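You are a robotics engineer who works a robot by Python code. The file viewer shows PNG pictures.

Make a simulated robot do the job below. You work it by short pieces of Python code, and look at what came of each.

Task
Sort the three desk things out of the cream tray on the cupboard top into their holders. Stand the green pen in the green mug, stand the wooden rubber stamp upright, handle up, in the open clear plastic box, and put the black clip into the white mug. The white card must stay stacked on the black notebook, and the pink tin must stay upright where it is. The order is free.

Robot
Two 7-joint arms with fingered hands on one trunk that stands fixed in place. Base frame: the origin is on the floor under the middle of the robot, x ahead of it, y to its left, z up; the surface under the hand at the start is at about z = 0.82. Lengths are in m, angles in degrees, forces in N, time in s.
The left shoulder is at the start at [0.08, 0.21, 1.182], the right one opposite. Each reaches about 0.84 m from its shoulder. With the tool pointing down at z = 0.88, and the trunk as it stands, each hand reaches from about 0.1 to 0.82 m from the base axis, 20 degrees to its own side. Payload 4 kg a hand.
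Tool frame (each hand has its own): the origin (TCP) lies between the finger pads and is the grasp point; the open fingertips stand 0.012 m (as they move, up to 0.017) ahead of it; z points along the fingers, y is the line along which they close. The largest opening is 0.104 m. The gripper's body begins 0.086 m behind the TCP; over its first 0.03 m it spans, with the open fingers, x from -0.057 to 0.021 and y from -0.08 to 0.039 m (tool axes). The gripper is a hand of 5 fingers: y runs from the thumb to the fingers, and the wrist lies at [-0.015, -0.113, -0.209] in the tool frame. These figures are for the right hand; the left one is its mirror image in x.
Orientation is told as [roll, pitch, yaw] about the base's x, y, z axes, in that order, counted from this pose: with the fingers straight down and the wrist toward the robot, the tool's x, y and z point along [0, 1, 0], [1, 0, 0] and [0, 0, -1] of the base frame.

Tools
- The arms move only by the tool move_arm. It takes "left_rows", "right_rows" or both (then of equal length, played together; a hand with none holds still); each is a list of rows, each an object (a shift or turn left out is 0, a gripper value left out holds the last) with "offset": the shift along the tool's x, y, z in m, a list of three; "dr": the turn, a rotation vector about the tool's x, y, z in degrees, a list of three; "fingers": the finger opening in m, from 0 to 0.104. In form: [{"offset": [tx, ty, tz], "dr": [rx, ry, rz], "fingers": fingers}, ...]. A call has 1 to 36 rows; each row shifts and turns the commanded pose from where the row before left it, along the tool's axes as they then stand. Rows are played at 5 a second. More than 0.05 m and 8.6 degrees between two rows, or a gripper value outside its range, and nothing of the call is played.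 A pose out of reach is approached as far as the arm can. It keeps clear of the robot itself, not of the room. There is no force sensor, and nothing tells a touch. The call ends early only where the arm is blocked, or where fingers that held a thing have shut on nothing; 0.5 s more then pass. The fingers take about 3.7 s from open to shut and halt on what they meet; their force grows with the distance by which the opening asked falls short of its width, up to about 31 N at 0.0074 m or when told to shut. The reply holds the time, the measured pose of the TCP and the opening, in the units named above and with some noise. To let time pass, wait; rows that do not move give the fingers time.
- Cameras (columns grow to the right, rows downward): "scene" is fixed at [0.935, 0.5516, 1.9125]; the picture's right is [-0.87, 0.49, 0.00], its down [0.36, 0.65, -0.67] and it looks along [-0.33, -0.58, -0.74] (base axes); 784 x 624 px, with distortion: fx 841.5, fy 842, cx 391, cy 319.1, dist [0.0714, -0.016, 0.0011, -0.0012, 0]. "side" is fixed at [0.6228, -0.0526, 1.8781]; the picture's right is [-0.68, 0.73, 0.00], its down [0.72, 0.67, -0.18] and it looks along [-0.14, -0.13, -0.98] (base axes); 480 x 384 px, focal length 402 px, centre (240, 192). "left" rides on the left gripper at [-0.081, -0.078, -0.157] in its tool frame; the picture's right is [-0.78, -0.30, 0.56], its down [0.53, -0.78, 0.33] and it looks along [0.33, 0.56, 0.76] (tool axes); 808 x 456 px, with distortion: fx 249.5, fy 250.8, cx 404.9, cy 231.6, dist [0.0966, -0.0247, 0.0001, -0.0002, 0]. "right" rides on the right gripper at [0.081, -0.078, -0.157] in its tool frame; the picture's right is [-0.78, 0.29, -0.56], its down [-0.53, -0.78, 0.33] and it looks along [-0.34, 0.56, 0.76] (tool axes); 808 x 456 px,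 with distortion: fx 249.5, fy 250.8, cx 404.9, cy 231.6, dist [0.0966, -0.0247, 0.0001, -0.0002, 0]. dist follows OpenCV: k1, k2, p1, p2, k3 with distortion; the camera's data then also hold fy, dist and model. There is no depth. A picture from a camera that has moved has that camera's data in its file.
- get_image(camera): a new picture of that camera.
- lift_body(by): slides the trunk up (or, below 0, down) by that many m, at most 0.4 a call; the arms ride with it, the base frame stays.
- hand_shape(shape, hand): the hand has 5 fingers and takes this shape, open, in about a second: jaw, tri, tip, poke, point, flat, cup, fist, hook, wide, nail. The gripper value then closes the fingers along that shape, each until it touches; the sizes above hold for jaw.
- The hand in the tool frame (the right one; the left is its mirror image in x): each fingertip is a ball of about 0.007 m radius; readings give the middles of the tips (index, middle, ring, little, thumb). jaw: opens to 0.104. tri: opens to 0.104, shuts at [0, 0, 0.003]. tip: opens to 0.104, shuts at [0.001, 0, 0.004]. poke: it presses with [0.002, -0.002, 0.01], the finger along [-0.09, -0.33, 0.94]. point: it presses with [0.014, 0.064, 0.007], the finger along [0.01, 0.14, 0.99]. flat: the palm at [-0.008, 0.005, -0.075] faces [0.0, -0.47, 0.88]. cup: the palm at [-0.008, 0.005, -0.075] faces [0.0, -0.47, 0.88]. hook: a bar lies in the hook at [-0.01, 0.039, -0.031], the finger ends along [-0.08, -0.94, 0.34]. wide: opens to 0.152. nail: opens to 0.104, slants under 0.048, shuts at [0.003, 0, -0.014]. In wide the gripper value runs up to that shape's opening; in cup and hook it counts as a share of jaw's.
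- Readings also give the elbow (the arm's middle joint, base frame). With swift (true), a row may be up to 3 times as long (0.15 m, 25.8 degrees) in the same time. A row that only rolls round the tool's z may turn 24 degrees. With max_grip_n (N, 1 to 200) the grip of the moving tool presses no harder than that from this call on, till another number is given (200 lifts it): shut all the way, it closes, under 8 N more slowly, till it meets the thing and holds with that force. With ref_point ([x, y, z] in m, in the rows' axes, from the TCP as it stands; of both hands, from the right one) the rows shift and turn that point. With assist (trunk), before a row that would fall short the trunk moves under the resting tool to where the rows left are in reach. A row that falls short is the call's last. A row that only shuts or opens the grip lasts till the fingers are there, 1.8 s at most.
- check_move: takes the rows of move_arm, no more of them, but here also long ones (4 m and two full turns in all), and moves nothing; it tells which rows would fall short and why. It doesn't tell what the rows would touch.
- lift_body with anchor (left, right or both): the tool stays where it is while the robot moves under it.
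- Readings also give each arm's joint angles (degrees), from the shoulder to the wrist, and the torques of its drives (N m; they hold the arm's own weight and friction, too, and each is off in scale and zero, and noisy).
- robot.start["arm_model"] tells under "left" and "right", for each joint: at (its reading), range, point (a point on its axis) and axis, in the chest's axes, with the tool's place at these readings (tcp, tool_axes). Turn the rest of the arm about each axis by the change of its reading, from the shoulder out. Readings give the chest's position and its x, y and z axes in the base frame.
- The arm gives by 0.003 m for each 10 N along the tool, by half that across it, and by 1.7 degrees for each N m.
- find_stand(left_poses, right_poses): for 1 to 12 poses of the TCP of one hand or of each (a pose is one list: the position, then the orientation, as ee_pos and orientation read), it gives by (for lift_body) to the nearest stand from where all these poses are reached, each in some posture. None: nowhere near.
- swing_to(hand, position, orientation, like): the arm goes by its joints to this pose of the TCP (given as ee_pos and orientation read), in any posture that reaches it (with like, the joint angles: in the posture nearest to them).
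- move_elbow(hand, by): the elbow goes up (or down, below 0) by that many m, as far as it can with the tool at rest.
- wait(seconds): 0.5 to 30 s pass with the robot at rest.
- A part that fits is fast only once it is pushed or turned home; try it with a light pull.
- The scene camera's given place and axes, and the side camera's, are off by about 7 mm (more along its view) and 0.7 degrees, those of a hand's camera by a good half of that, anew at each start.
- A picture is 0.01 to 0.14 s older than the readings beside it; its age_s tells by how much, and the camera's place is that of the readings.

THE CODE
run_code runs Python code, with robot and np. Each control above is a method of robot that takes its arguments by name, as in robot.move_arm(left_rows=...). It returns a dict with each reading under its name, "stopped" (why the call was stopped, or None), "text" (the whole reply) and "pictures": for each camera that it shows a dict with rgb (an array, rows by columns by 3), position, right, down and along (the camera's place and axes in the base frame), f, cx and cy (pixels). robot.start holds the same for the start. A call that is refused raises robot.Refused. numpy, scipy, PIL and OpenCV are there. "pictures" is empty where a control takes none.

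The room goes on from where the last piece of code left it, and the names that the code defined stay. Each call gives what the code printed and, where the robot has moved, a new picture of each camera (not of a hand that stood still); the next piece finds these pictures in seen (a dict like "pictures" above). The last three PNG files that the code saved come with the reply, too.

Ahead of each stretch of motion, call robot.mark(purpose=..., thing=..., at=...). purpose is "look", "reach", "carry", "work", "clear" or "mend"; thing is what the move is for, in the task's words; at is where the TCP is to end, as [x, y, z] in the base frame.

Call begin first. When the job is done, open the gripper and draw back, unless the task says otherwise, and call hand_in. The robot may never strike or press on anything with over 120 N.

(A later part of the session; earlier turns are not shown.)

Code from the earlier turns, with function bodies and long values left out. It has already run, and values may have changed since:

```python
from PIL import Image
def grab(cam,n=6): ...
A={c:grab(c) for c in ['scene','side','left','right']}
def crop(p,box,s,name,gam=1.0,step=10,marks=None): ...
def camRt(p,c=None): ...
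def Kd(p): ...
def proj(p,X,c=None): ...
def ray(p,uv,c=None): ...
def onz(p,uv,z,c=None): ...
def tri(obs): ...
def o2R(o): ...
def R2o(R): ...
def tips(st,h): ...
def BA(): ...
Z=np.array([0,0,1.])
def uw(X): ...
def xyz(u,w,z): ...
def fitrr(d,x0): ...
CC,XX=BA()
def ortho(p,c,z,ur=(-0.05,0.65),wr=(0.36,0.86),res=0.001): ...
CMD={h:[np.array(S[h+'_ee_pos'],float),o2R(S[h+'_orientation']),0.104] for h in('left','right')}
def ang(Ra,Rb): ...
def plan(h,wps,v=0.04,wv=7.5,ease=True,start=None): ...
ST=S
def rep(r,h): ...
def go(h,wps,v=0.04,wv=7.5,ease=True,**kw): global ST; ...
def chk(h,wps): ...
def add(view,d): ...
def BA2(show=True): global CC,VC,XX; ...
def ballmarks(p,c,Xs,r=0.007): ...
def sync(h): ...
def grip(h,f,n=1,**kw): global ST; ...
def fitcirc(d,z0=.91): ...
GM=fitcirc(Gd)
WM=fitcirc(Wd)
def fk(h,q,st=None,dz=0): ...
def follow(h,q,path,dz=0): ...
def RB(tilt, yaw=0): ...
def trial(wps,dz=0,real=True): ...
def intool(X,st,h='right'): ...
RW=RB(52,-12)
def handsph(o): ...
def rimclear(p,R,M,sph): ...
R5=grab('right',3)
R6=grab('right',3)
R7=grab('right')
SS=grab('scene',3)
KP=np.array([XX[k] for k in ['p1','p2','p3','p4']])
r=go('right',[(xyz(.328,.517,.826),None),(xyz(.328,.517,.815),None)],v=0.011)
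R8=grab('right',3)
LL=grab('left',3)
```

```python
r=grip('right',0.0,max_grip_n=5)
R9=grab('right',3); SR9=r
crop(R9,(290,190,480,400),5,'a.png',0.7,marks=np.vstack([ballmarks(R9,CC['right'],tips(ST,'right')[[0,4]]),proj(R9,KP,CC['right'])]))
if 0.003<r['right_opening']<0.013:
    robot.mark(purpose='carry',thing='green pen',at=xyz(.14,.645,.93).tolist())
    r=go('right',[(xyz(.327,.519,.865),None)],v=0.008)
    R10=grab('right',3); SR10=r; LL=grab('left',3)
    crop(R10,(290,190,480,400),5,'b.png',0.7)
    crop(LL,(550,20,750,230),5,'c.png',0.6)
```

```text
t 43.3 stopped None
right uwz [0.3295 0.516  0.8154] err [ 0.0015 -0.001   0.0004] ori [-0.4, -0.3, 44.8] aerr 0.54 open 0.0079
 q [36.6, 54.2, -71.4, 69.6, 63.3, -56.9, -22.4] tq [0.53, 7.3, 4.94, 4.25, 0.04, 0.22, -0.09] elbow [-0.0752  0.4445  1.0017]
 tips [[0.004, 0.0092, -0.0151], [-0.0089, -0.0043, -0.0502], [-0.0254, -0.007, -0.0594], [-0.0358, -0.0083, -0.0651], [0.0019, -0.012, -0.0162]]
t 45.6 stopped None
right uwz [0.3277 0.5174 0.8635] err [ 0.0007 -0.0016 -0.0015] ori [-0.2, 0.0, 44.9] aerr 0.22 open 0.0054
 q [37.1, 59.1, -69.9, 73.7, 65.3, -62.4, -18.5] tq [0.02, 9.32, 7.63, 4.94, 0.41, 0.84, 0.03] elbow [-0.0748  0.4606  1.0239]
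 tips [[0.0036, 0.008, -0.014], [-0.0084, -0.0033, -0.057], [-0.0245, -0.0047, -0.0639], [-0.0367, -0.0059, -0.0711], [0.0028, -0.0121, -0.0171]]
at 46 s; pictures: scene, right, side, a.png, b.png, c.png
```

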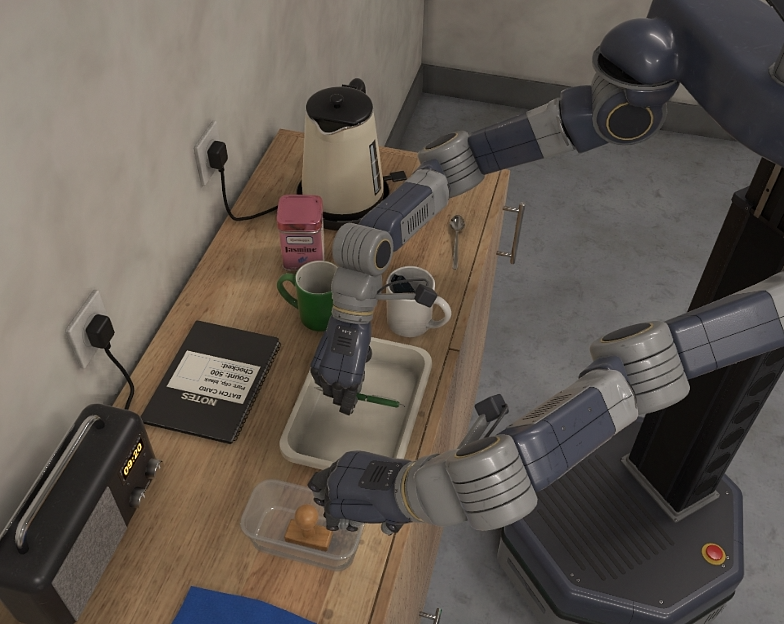

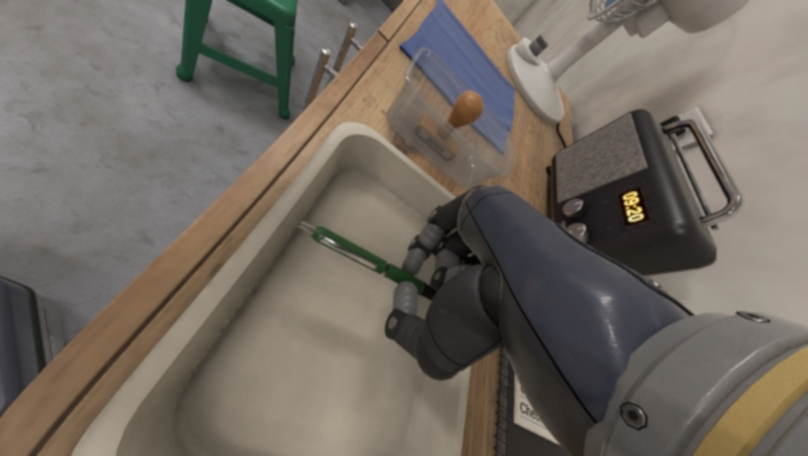

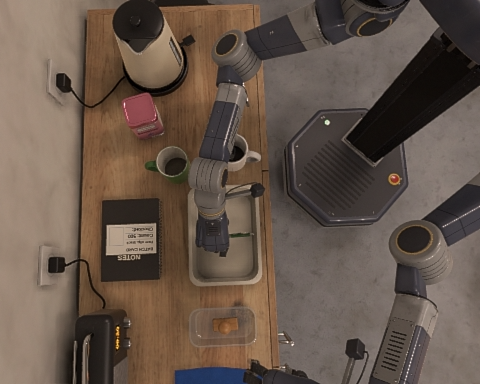

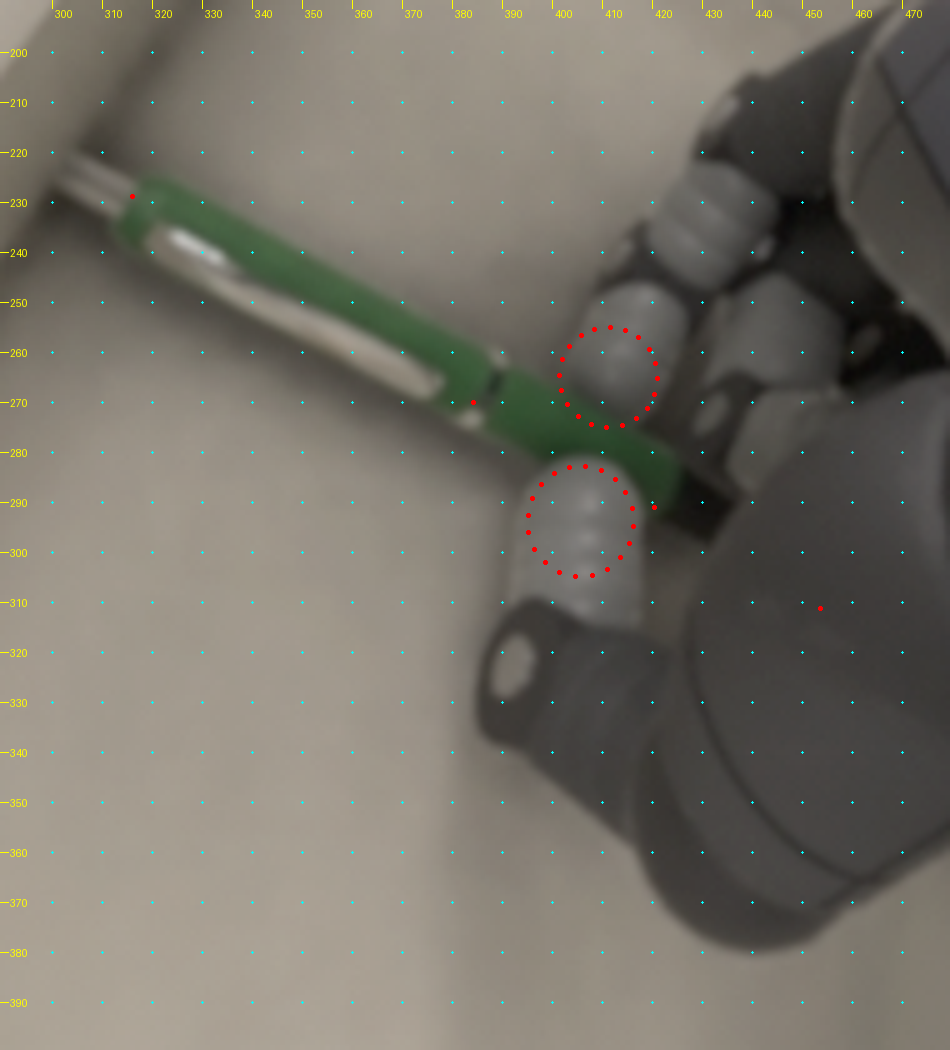

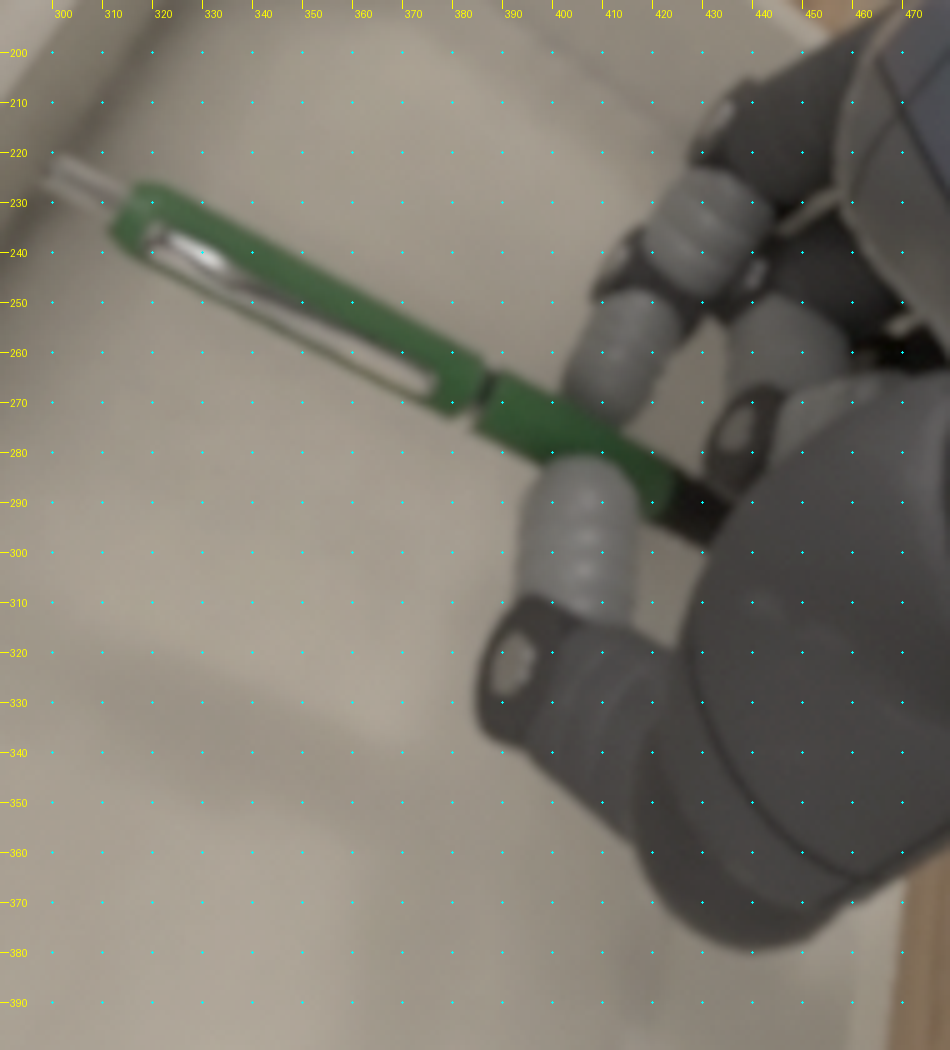

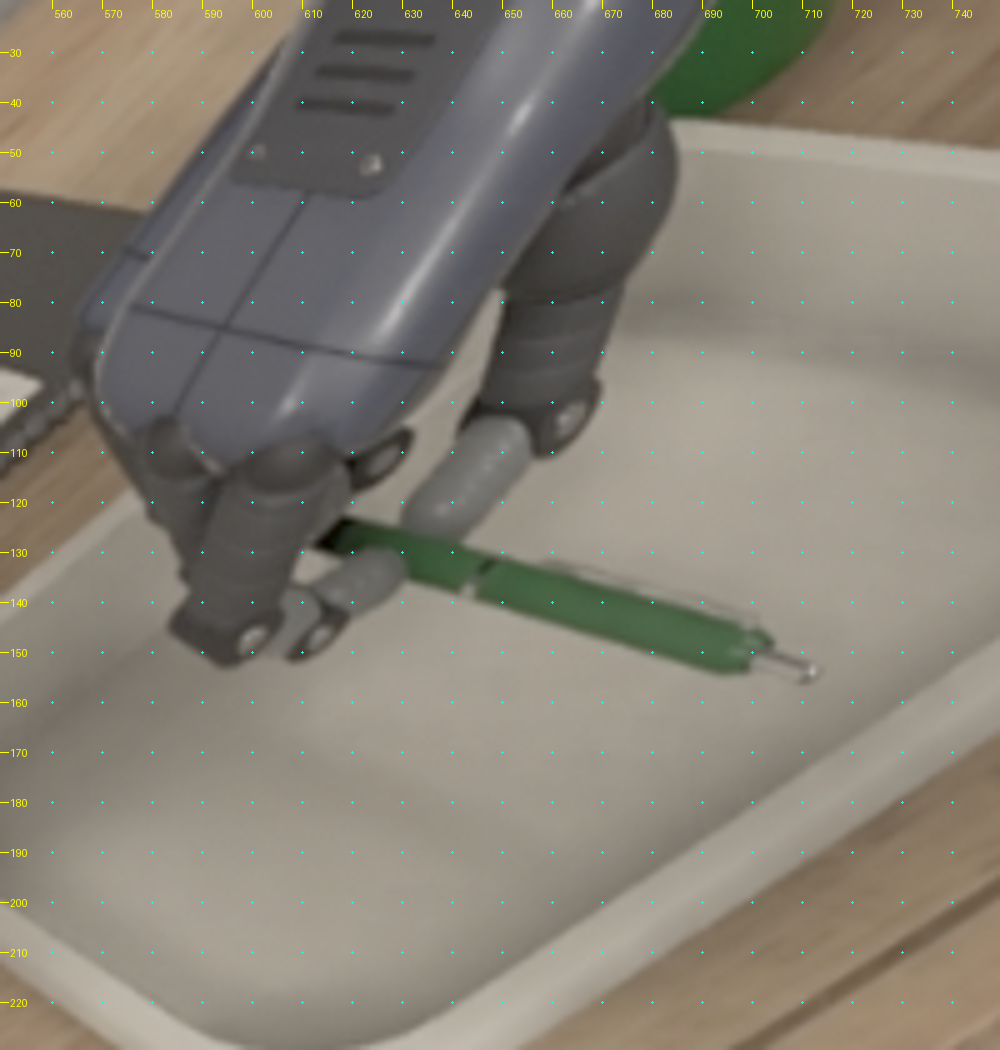

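```python
def nailsph(o):
    d=(o-0.006)/2
    J=[[(0.004,0.008+d,-0.014,.0075),(0.005,0.022+.85*d,-0.024,.009),(0.008,0.041+.65*d,-0.04,.011),(0.01,0.025,-0.075,.014)],
       [(0.003,-0.012-d,-0.017,.0085),(0.003,-0.03-.85*d,-0.024,.012),(-0.003,-0.045-.5*d,-0.05,.017),(0,-0.04,-0.08,.024)]]
    return np.vstack([np.linspace(c[i],c[i+1],8) for c in J for i in range(len(c)-1)])
camsph=np.vstack([[.081,-.078,-.157,.028],[.088,-.089,-.172,.028],np.linspace([.088,-.089,-.172,.012],[0,-.09,-.165,.012],6)])
PN=np.array([[.081,-.003,-.0135],[.003,-.002,-.0135],[-.06,-.001,-.0135]])
for tilt,yaw in[(72,15),(74,22),(74,30)]:
    RG=RB(tilt,yaw); pg=xyz(.14,.6304,0)-RG@PN[0]; pg[2]=.93
    print(tilt,yaw,uw(pg),uw(pg+PN@RG.T),'rim',rimclear(pg,RG,GM[0],nailsph(.022)),'cam-white',rimclear(pg,RG,WM[0],camsph),'cam',uw(pg+RG@camsph[0,:3]))
    trial([(xyz(.26,.58,1.0),RB(32,10)),(pg+Z*.09,RG),(pg,RG)])
```

```text
72 15 [0.1527 0.6662 0.93  ] [[0.14   0.6304 0.8571]
 [0.1472 0.6534 0.9313]
 [0.1532 0.672  0.9912]] rim 0.007437423455403691 cam-white 0.018956472847214717 cam [0.0322 0.518  0.9015]
   [ 53.  70. -70.  96.  57. -66. -29.] elbow [-0.15  0.48  1.07] wrist [0.13 0.5  1.19] 0.000 rot 33
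   [ 86.  58. -85. 107.  43. -29. -62.] elbow [-0.27  0.39  1.02] wrist [-0.01  0.51  1.1 ] 0.000 rot 40
   [ 90.  49. -96.  99.  38. -16. -68.] elbow [-0.26  0.35  0.99] wrist [-0.01  0.51  1.01] 0.000 rot 0
every row is in reach
74 22 [0.156 0.662 0.93 ] [[0.14   0.6304 0.8559]
 [0.149  0.65   0.9308]
 [0.1564 0.6657 0.9914]] rim 0.006679229117318759 cam-white 0.036570525994417236 cam [0.0188 0.5306 0.8954]
   [ 53.  70. -70.  96.  57. -66. -29.] elbow [-0.15  0.48  1.07] wrist [0.13 0.5  1.19] 0.000 rot 33
   [ 88.  62. -88. 105.  66. -21. -83.] elbow [-0.29  0.39  1.04] wrist [-0.02  0.52  1.09] 0.000 rot 44
   [  89.   61. -105.   97.   74.   -3.  -95.] elbow [-0.29  0.38  1.04] wrist [-0.02  0.52  1.  ] 0.000 rot 0
every row is in reach
74 30 [0.1602 0.6595 0.93  ] [[0.14   0.6304 0.8559]
 [0.1516 0.6485 0.9308]
 [0.1612 0.6631 0.9914]] rim 0.006678507439804525 cam-white 0.05648952618020993 cam [0.0061 0.5484 0.8954]
   [ 53.  70. -70.  96.  57. -66. -29.] elbow [-0.15  0.48  1.07] wrist [0.13 0.5  1.19] 0.000 rot 33
   [  87.   55.  -79.  100.   91.  -32. -114.] elbow [-0.27  0.37  1.01] wrist [-0.04  0.55  1.09] 0.000 rot 46
   [  90.   42.  -84.   92.   97.  -32. -136.] elbow [-0.24  0.33  0.96] wrist [-0.04  0.55  1.  ] 0.000 rot 0
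every row is in reach
at 46 s; pictures: scene, side
```

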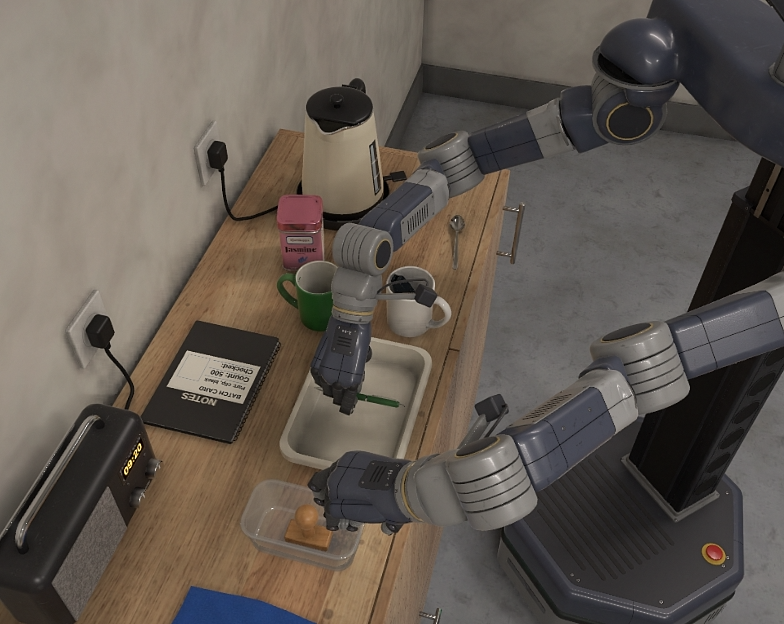

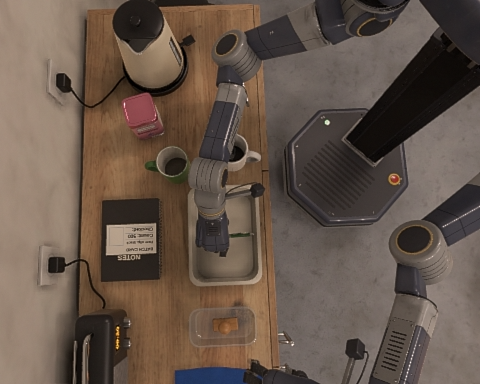

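```python
RG=RB(71,28); dirh=RG[:,2].copy(); dirh[2]=0; dirh/=np.linalg.norm(dirh)
pg=xyz(.14,.6304,0)-RG@PN[0]-0.005*dirh; pg[2]=.928
print(uw(pg))
robot.mark(purpose='carry',thing='green pen',at=pg.tolist())
r=go('right',[(xyz(.315,.535,.93),RB(8,3)),(xyz(.25,.60,1.01),RB(40,15)),(pg+Z*.092,RG)],v=0.022,wv=6)
R11=grab('right',3); SR11=r; SS=grab('scene',3); SD=grab('side',3)
PW=np.array(r['right_ee_pos'])+PN@o2R(r['right_orientation']).T; print(uw(PW))
rim=np.array([xyz(GM[0][0]+GM[0][3]*np.cos(t),GM[0][1]+GM[0][3]*np.sin(t),GM[0][2]) for t in np.linspace(0,6.28,24)])
crop(R11,(200,150,480,400),4,'a.png',0.7,marks=proj(R11,np.vstack([PW,rim]),CC['right']))
crop(SS,(250,160,460,350),5,'b.png',0.7,marks=proj(SS,PW,CC['scene']))
```

```text
[0.1587 0.6591 0.928 ]
t 49.5 stopped None
right uwz [0.1577 0.6573 1.0179] err [-0.001  -0.0018 -0.0021] ori [-71.2, 0.0, 72.7] aerr 0.36 open 0.0051
 q [87.4, 57.3, -81.1, 102.3, 83.3, -31.5, -103.0] tq [0.12, 6.47, 7.87, 5.09, 0.35, 1.23, 0.09] elbow [-0.2746  0.3779  1.0173]
 tips [[0.0036, 0.008, -0.014], [-0.0084, -0.0033, -0.057], [-0.0245, -0.0047, -0.0639], [-0.0367, -0.0059, -0.0711], [0.0016, -0.0116, -0.0143]]
[[0.137  0.6243 0.9456]
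 [0.1495 0.6461 1.0194]
 [0.1598 0.6636 1.079 ]]
at 50 s; pictures: scene, right, side, a.png, b.png
```

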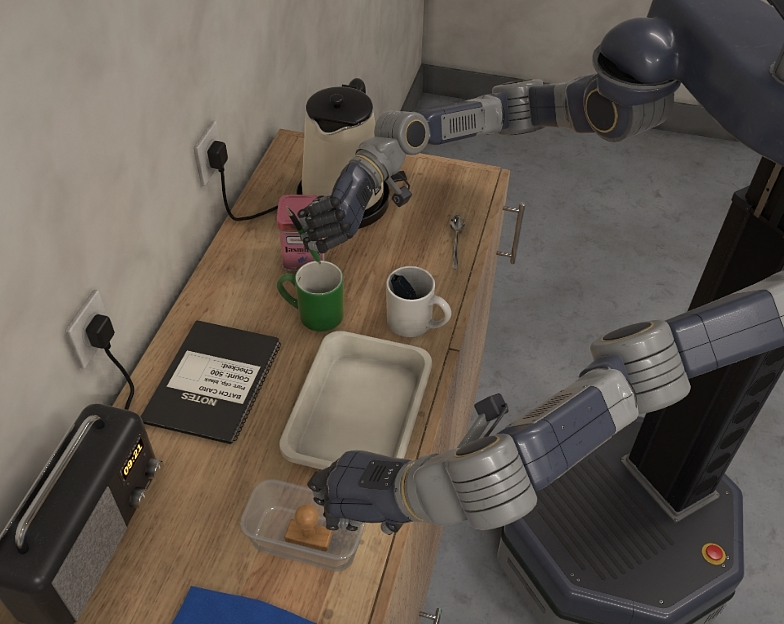

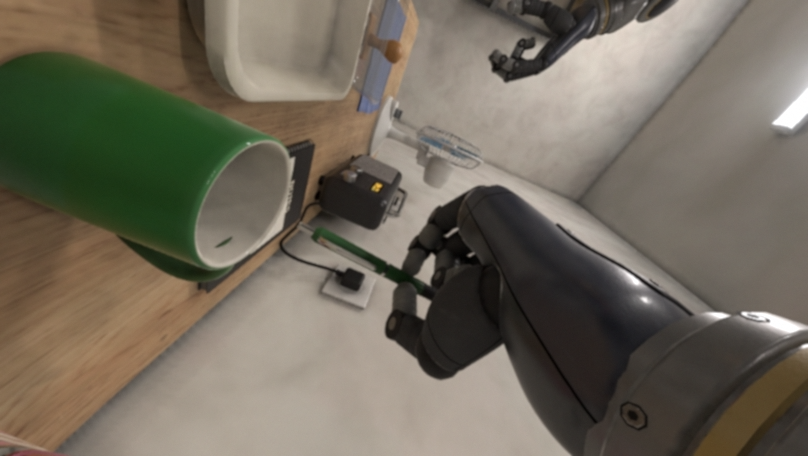

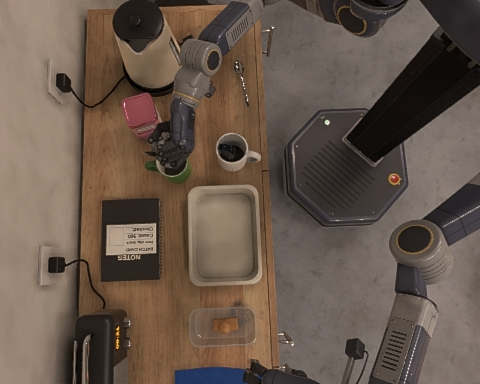

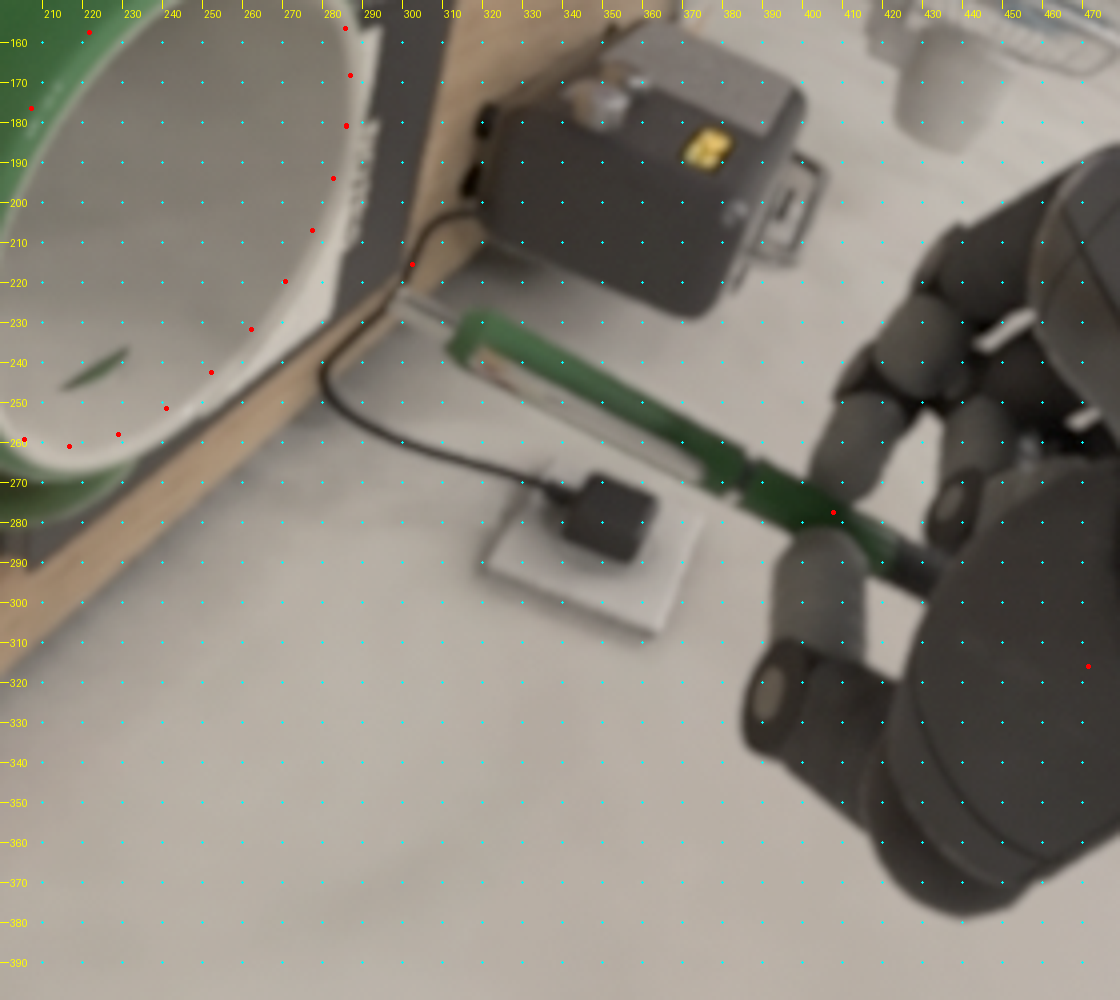

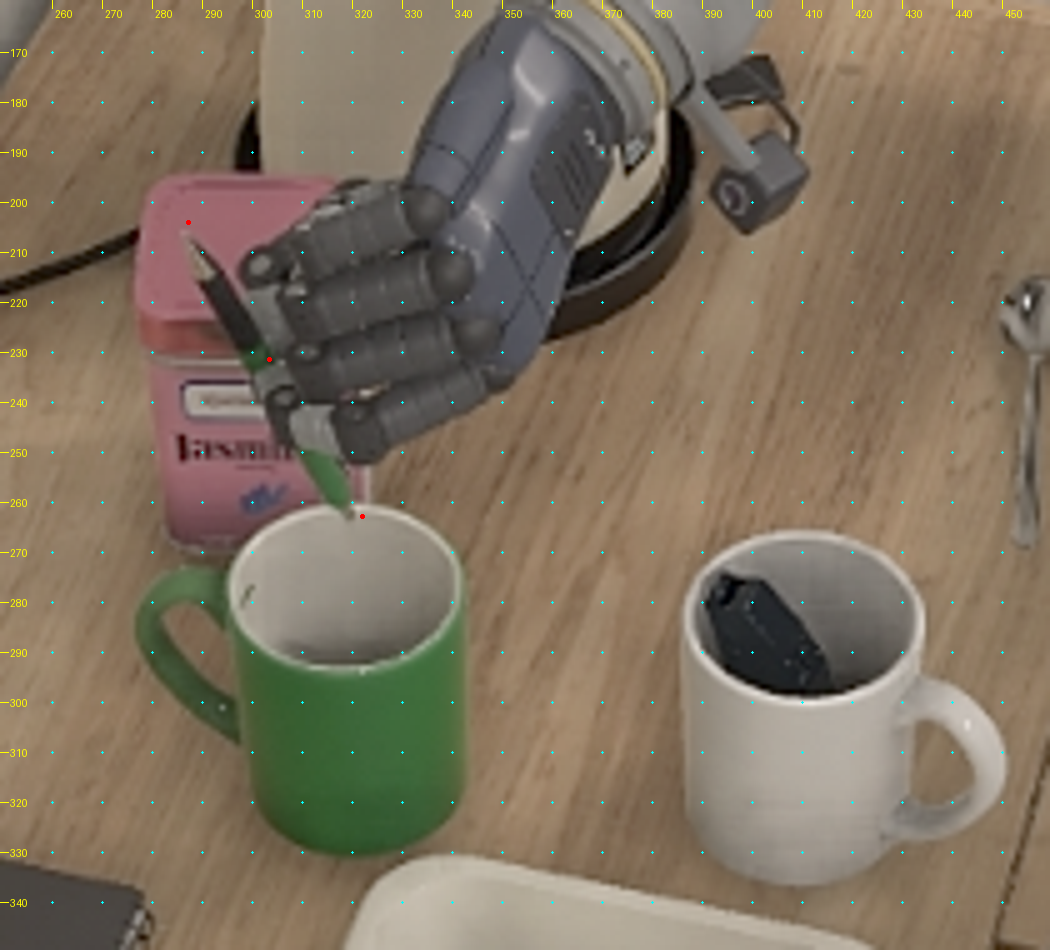

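```python
pg2=pg.copy(); pg2[2]=.927
robot.mark(purpose='carry',thing='green pen',at=pg2.tolist())
r=go('right',[(pg2,RG)],v=0.016)
R12=grab('right',3); crop(R12,(200,150,480,400),4,'a.png',0.7)
if not r['stopped'] and np.linalg.norm(np.array(r['right_ee_pos'])-CMD['right'][0])<0.007:
    robot.mark(purpose='clear',thing='green pen',at=pg2.tolist())
    r=grip('right',0.026)
R13=grab('right',3); SS=grab('scene',3)
crop(R13,(200,150,480,400),4,'b.png',0.7)
crop(SS,(250,160,460,350),5,'c.png',0.7)
```

```text
t 51.4 stopped None
right uwz [0.158  0.6576 0.9248] err [-0.0007 -0.0015 -0.0022] ori [-71.2, 0.1, 72.7] aerr 0.37 open 0.0051
 q [90.7, 45.0, -87.8, 94.3, 91.0, -28.0, -126.3] tq [0.14, 5.74, 7.27, 6.49, 0.58, 0.94, 0.09] elbow [-0.2575  0.3375  0.9695]
 tips [[0.0036, 0.008, -0.014], [-0.0084, -0.0033, -0.057], [-0.0245, -0.0047, -0.0639], [-0.0367, -0.0059, -0.0711], [0.0016, -0.0116, -0.0143]]
t 52.9 stopped None
right uwz [0.1579 0.6575 0.9252] err [-0.0008 -0.0016 -0.0018] ori [-71.2, 0.1, 72.7] aerr 0.37 open 0.0262
 q [90.6, 45.1, -87.7, 94.3, 90.9, -28.0, -126.0] tq [0.25, 5.59, 7.06, 6.51, 0.57, 0.98, 0.04] elbow [-0.2568  0.3386  0.9674]
 tips [[0.0018, 0.0203, -0.0139], [-0.0083, -0.0041, -0.048], [-0.025, -0.0058, -0.0567], [-0.0368, -0.0081, -0.063], [0.0029, -0.0216, -0.015]]
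at 53 s; pictures: scene, right, side, a.png, b.png, c.png
```

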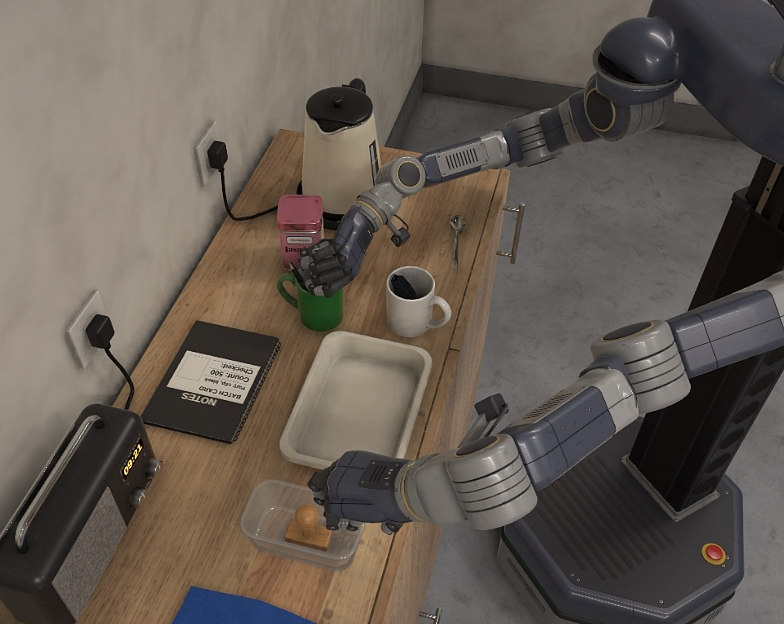

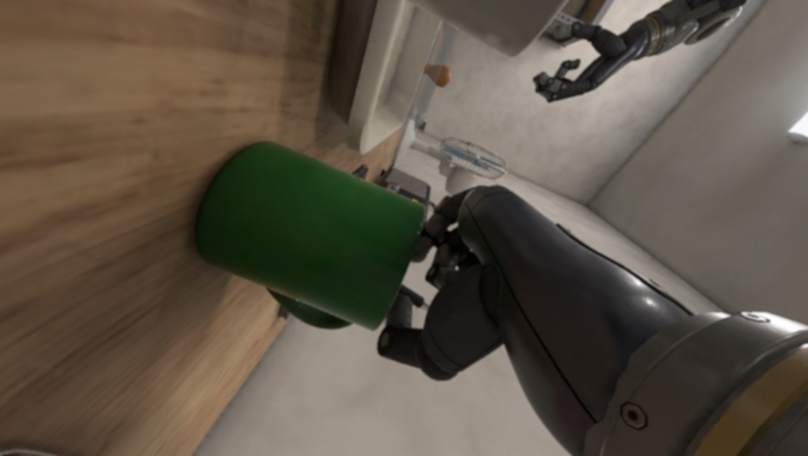

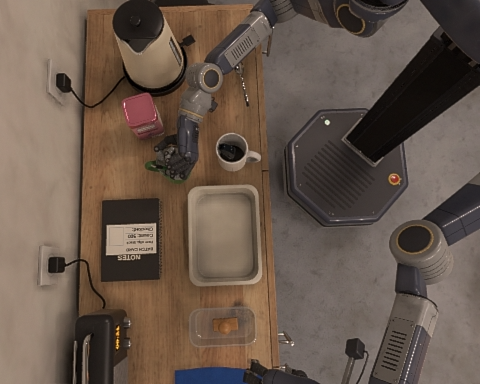

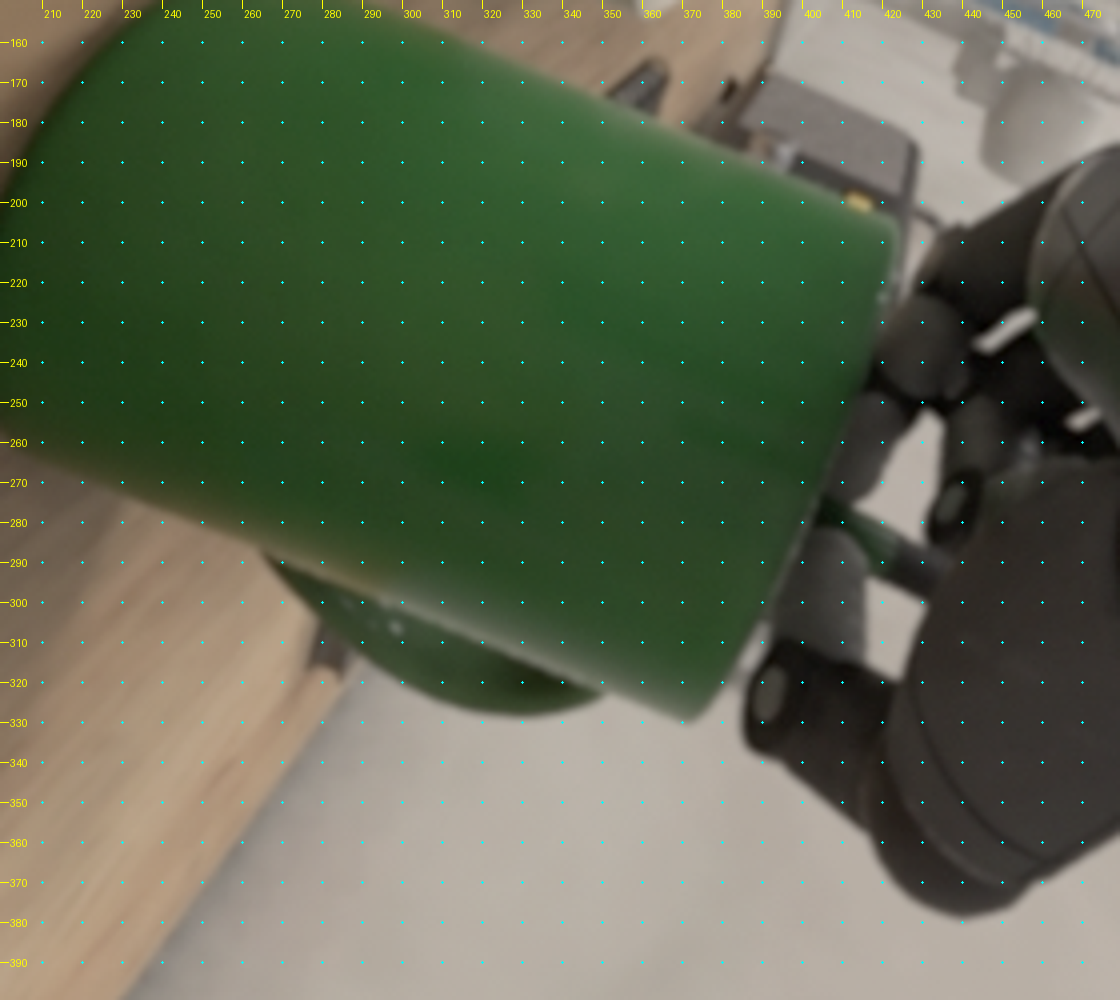

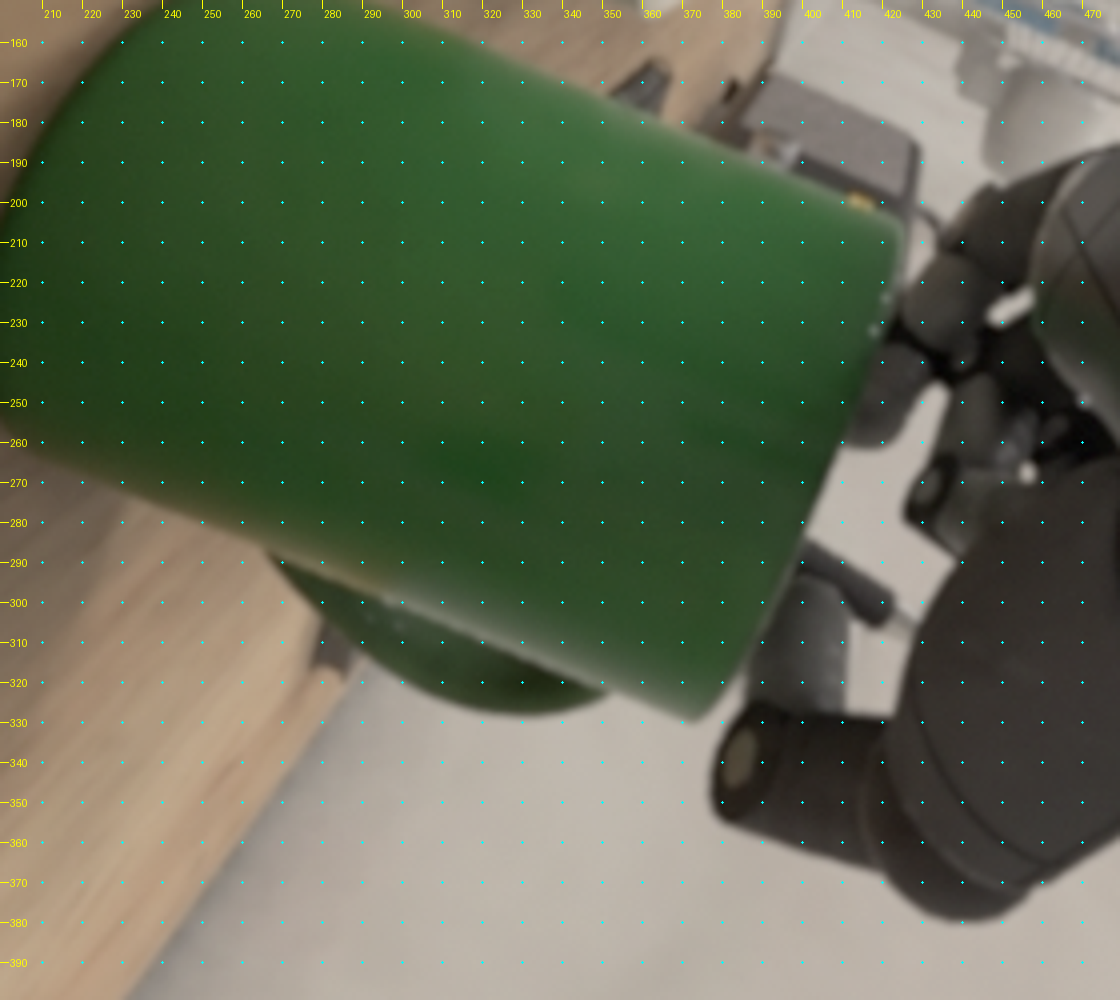

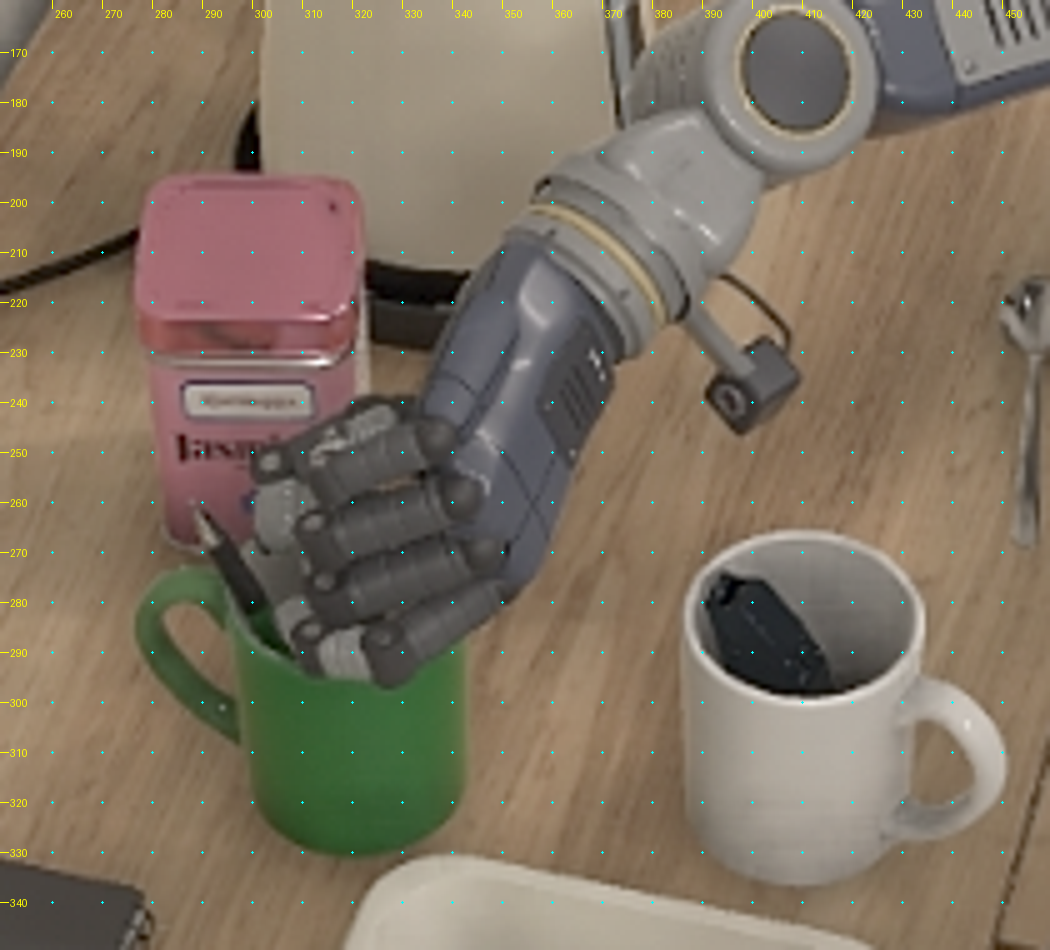

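```python
endp=xyz(.19,.545,1.11)
wps=[(pg2+Z*.035-dirh*.015,RG,0.03),(pg2+Z*.10-dirh*.04,RB(62,27),0.05),(endp,RB(38,24),0.08)]
print(chk('right',wps)['text'].split('\n')[0])
robot.mark(purpose='clear',thing='green pen',at=endp.tolist())
r=go('right',wps,v=0.025)
FS=grab('scene'); FD=grab('side'); FR=grab('right',3)
crop(FS,(130,170,480,590),3,'a.png',0.8,step=50)
crop(FD,(80,70,300,370),4,'b.png',0.8,step=50)
d=np.abs(FS['rgb'].astype(int)-A['scene']['rgb'].astype(int)).max(2)
Image.fromarray(np.clip(d*3,0,255).astype(np.uint8)).save('c.png')
```

```text
every row is in reach
t 55.8 stopped None
right uwz [0.1896 0.5409 1.1085] err [-0.0004 -0.0041 -0.0015] ori [-38.2, 0.2, 68.9] aerr 0.30 open 0.0782
 q [71.3, 89.0, -66.0, 108.8, 88.9, -62.5, -43.1] tq [0.54, 6.76, 8.08, 0.31, -0.01, 1.23, 0.0] elbow [-0.2431  0.4668  1.1689]
 tips [[0.0, 0.0469, 0.0042], [-0.0083, -0.0041, -0.048], [-0.0252, -0.0067, -0.0553], [-0.036, -0.0084, -0.062], [-0.0002, -0.0479, 0.0032]]
at 56 s; pictures: scene, right, side, a.png, b.png, c.png
```

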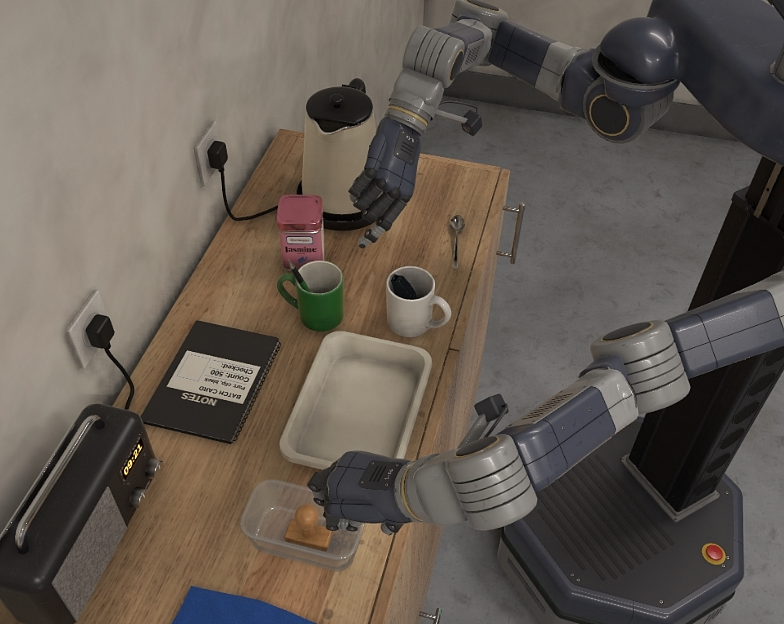

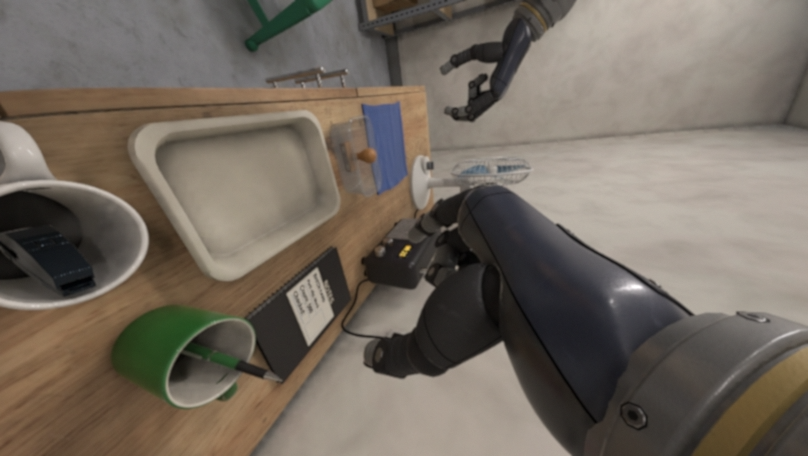

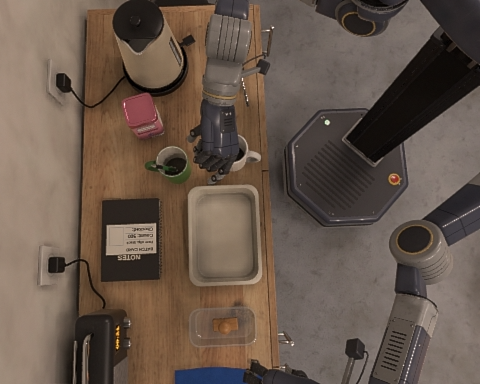

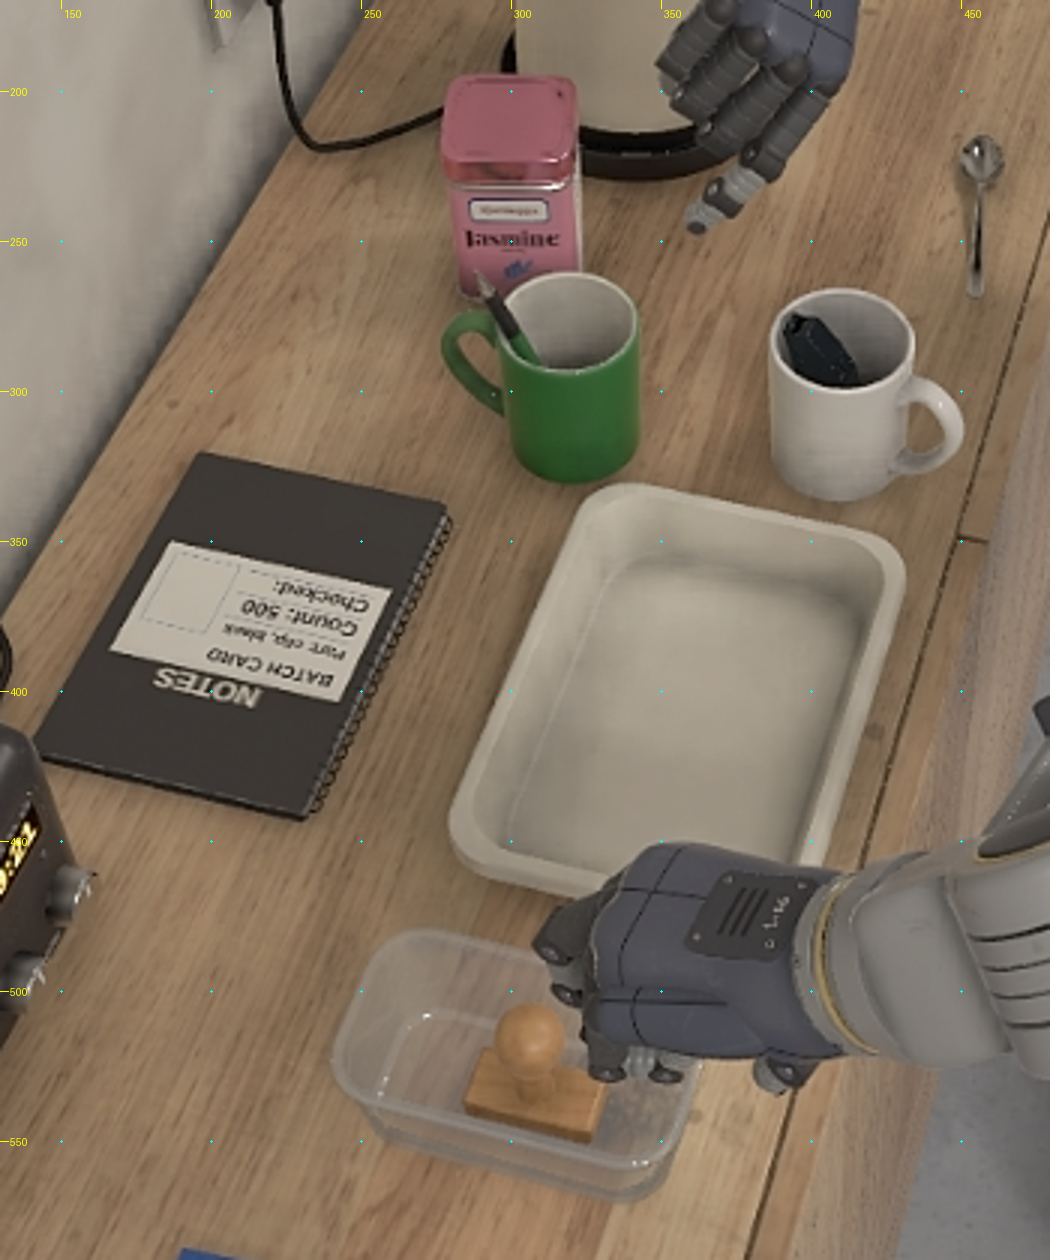

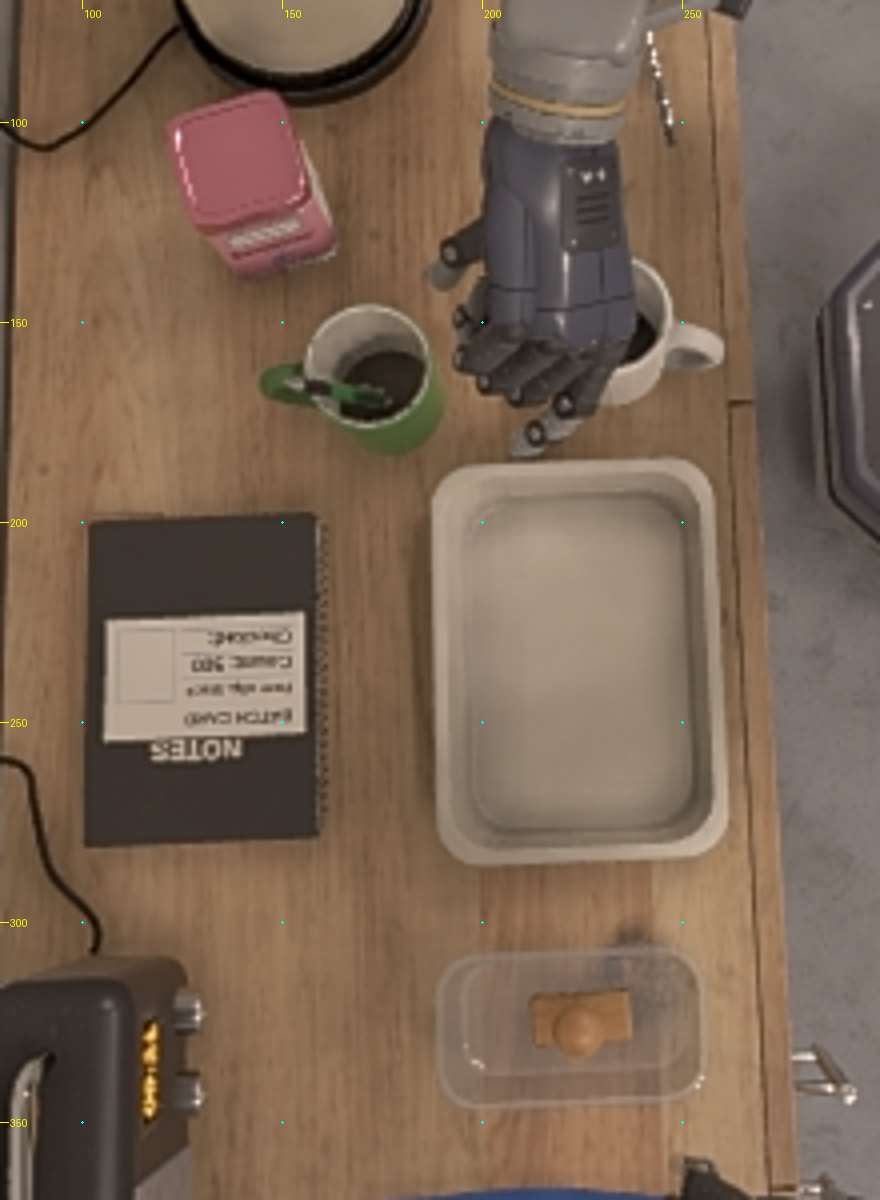

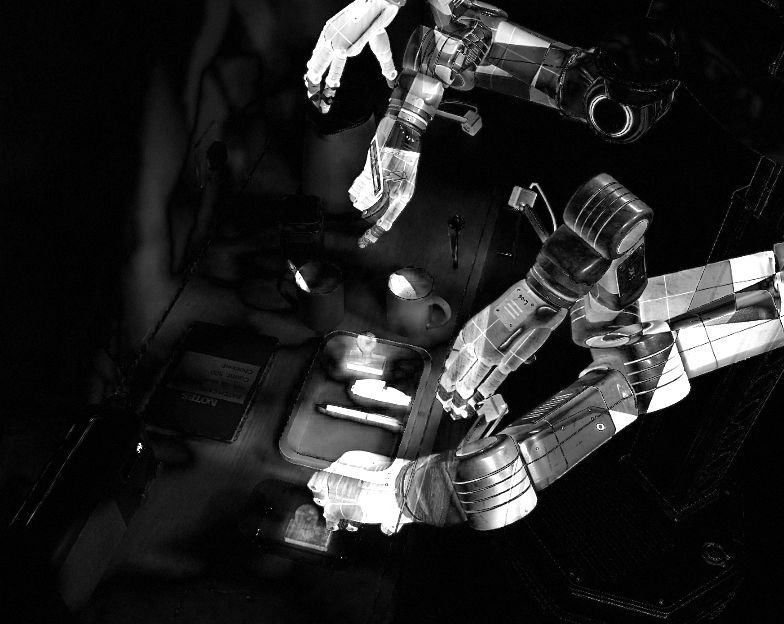

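Request:
hand_in()

```text
Handed in.
```

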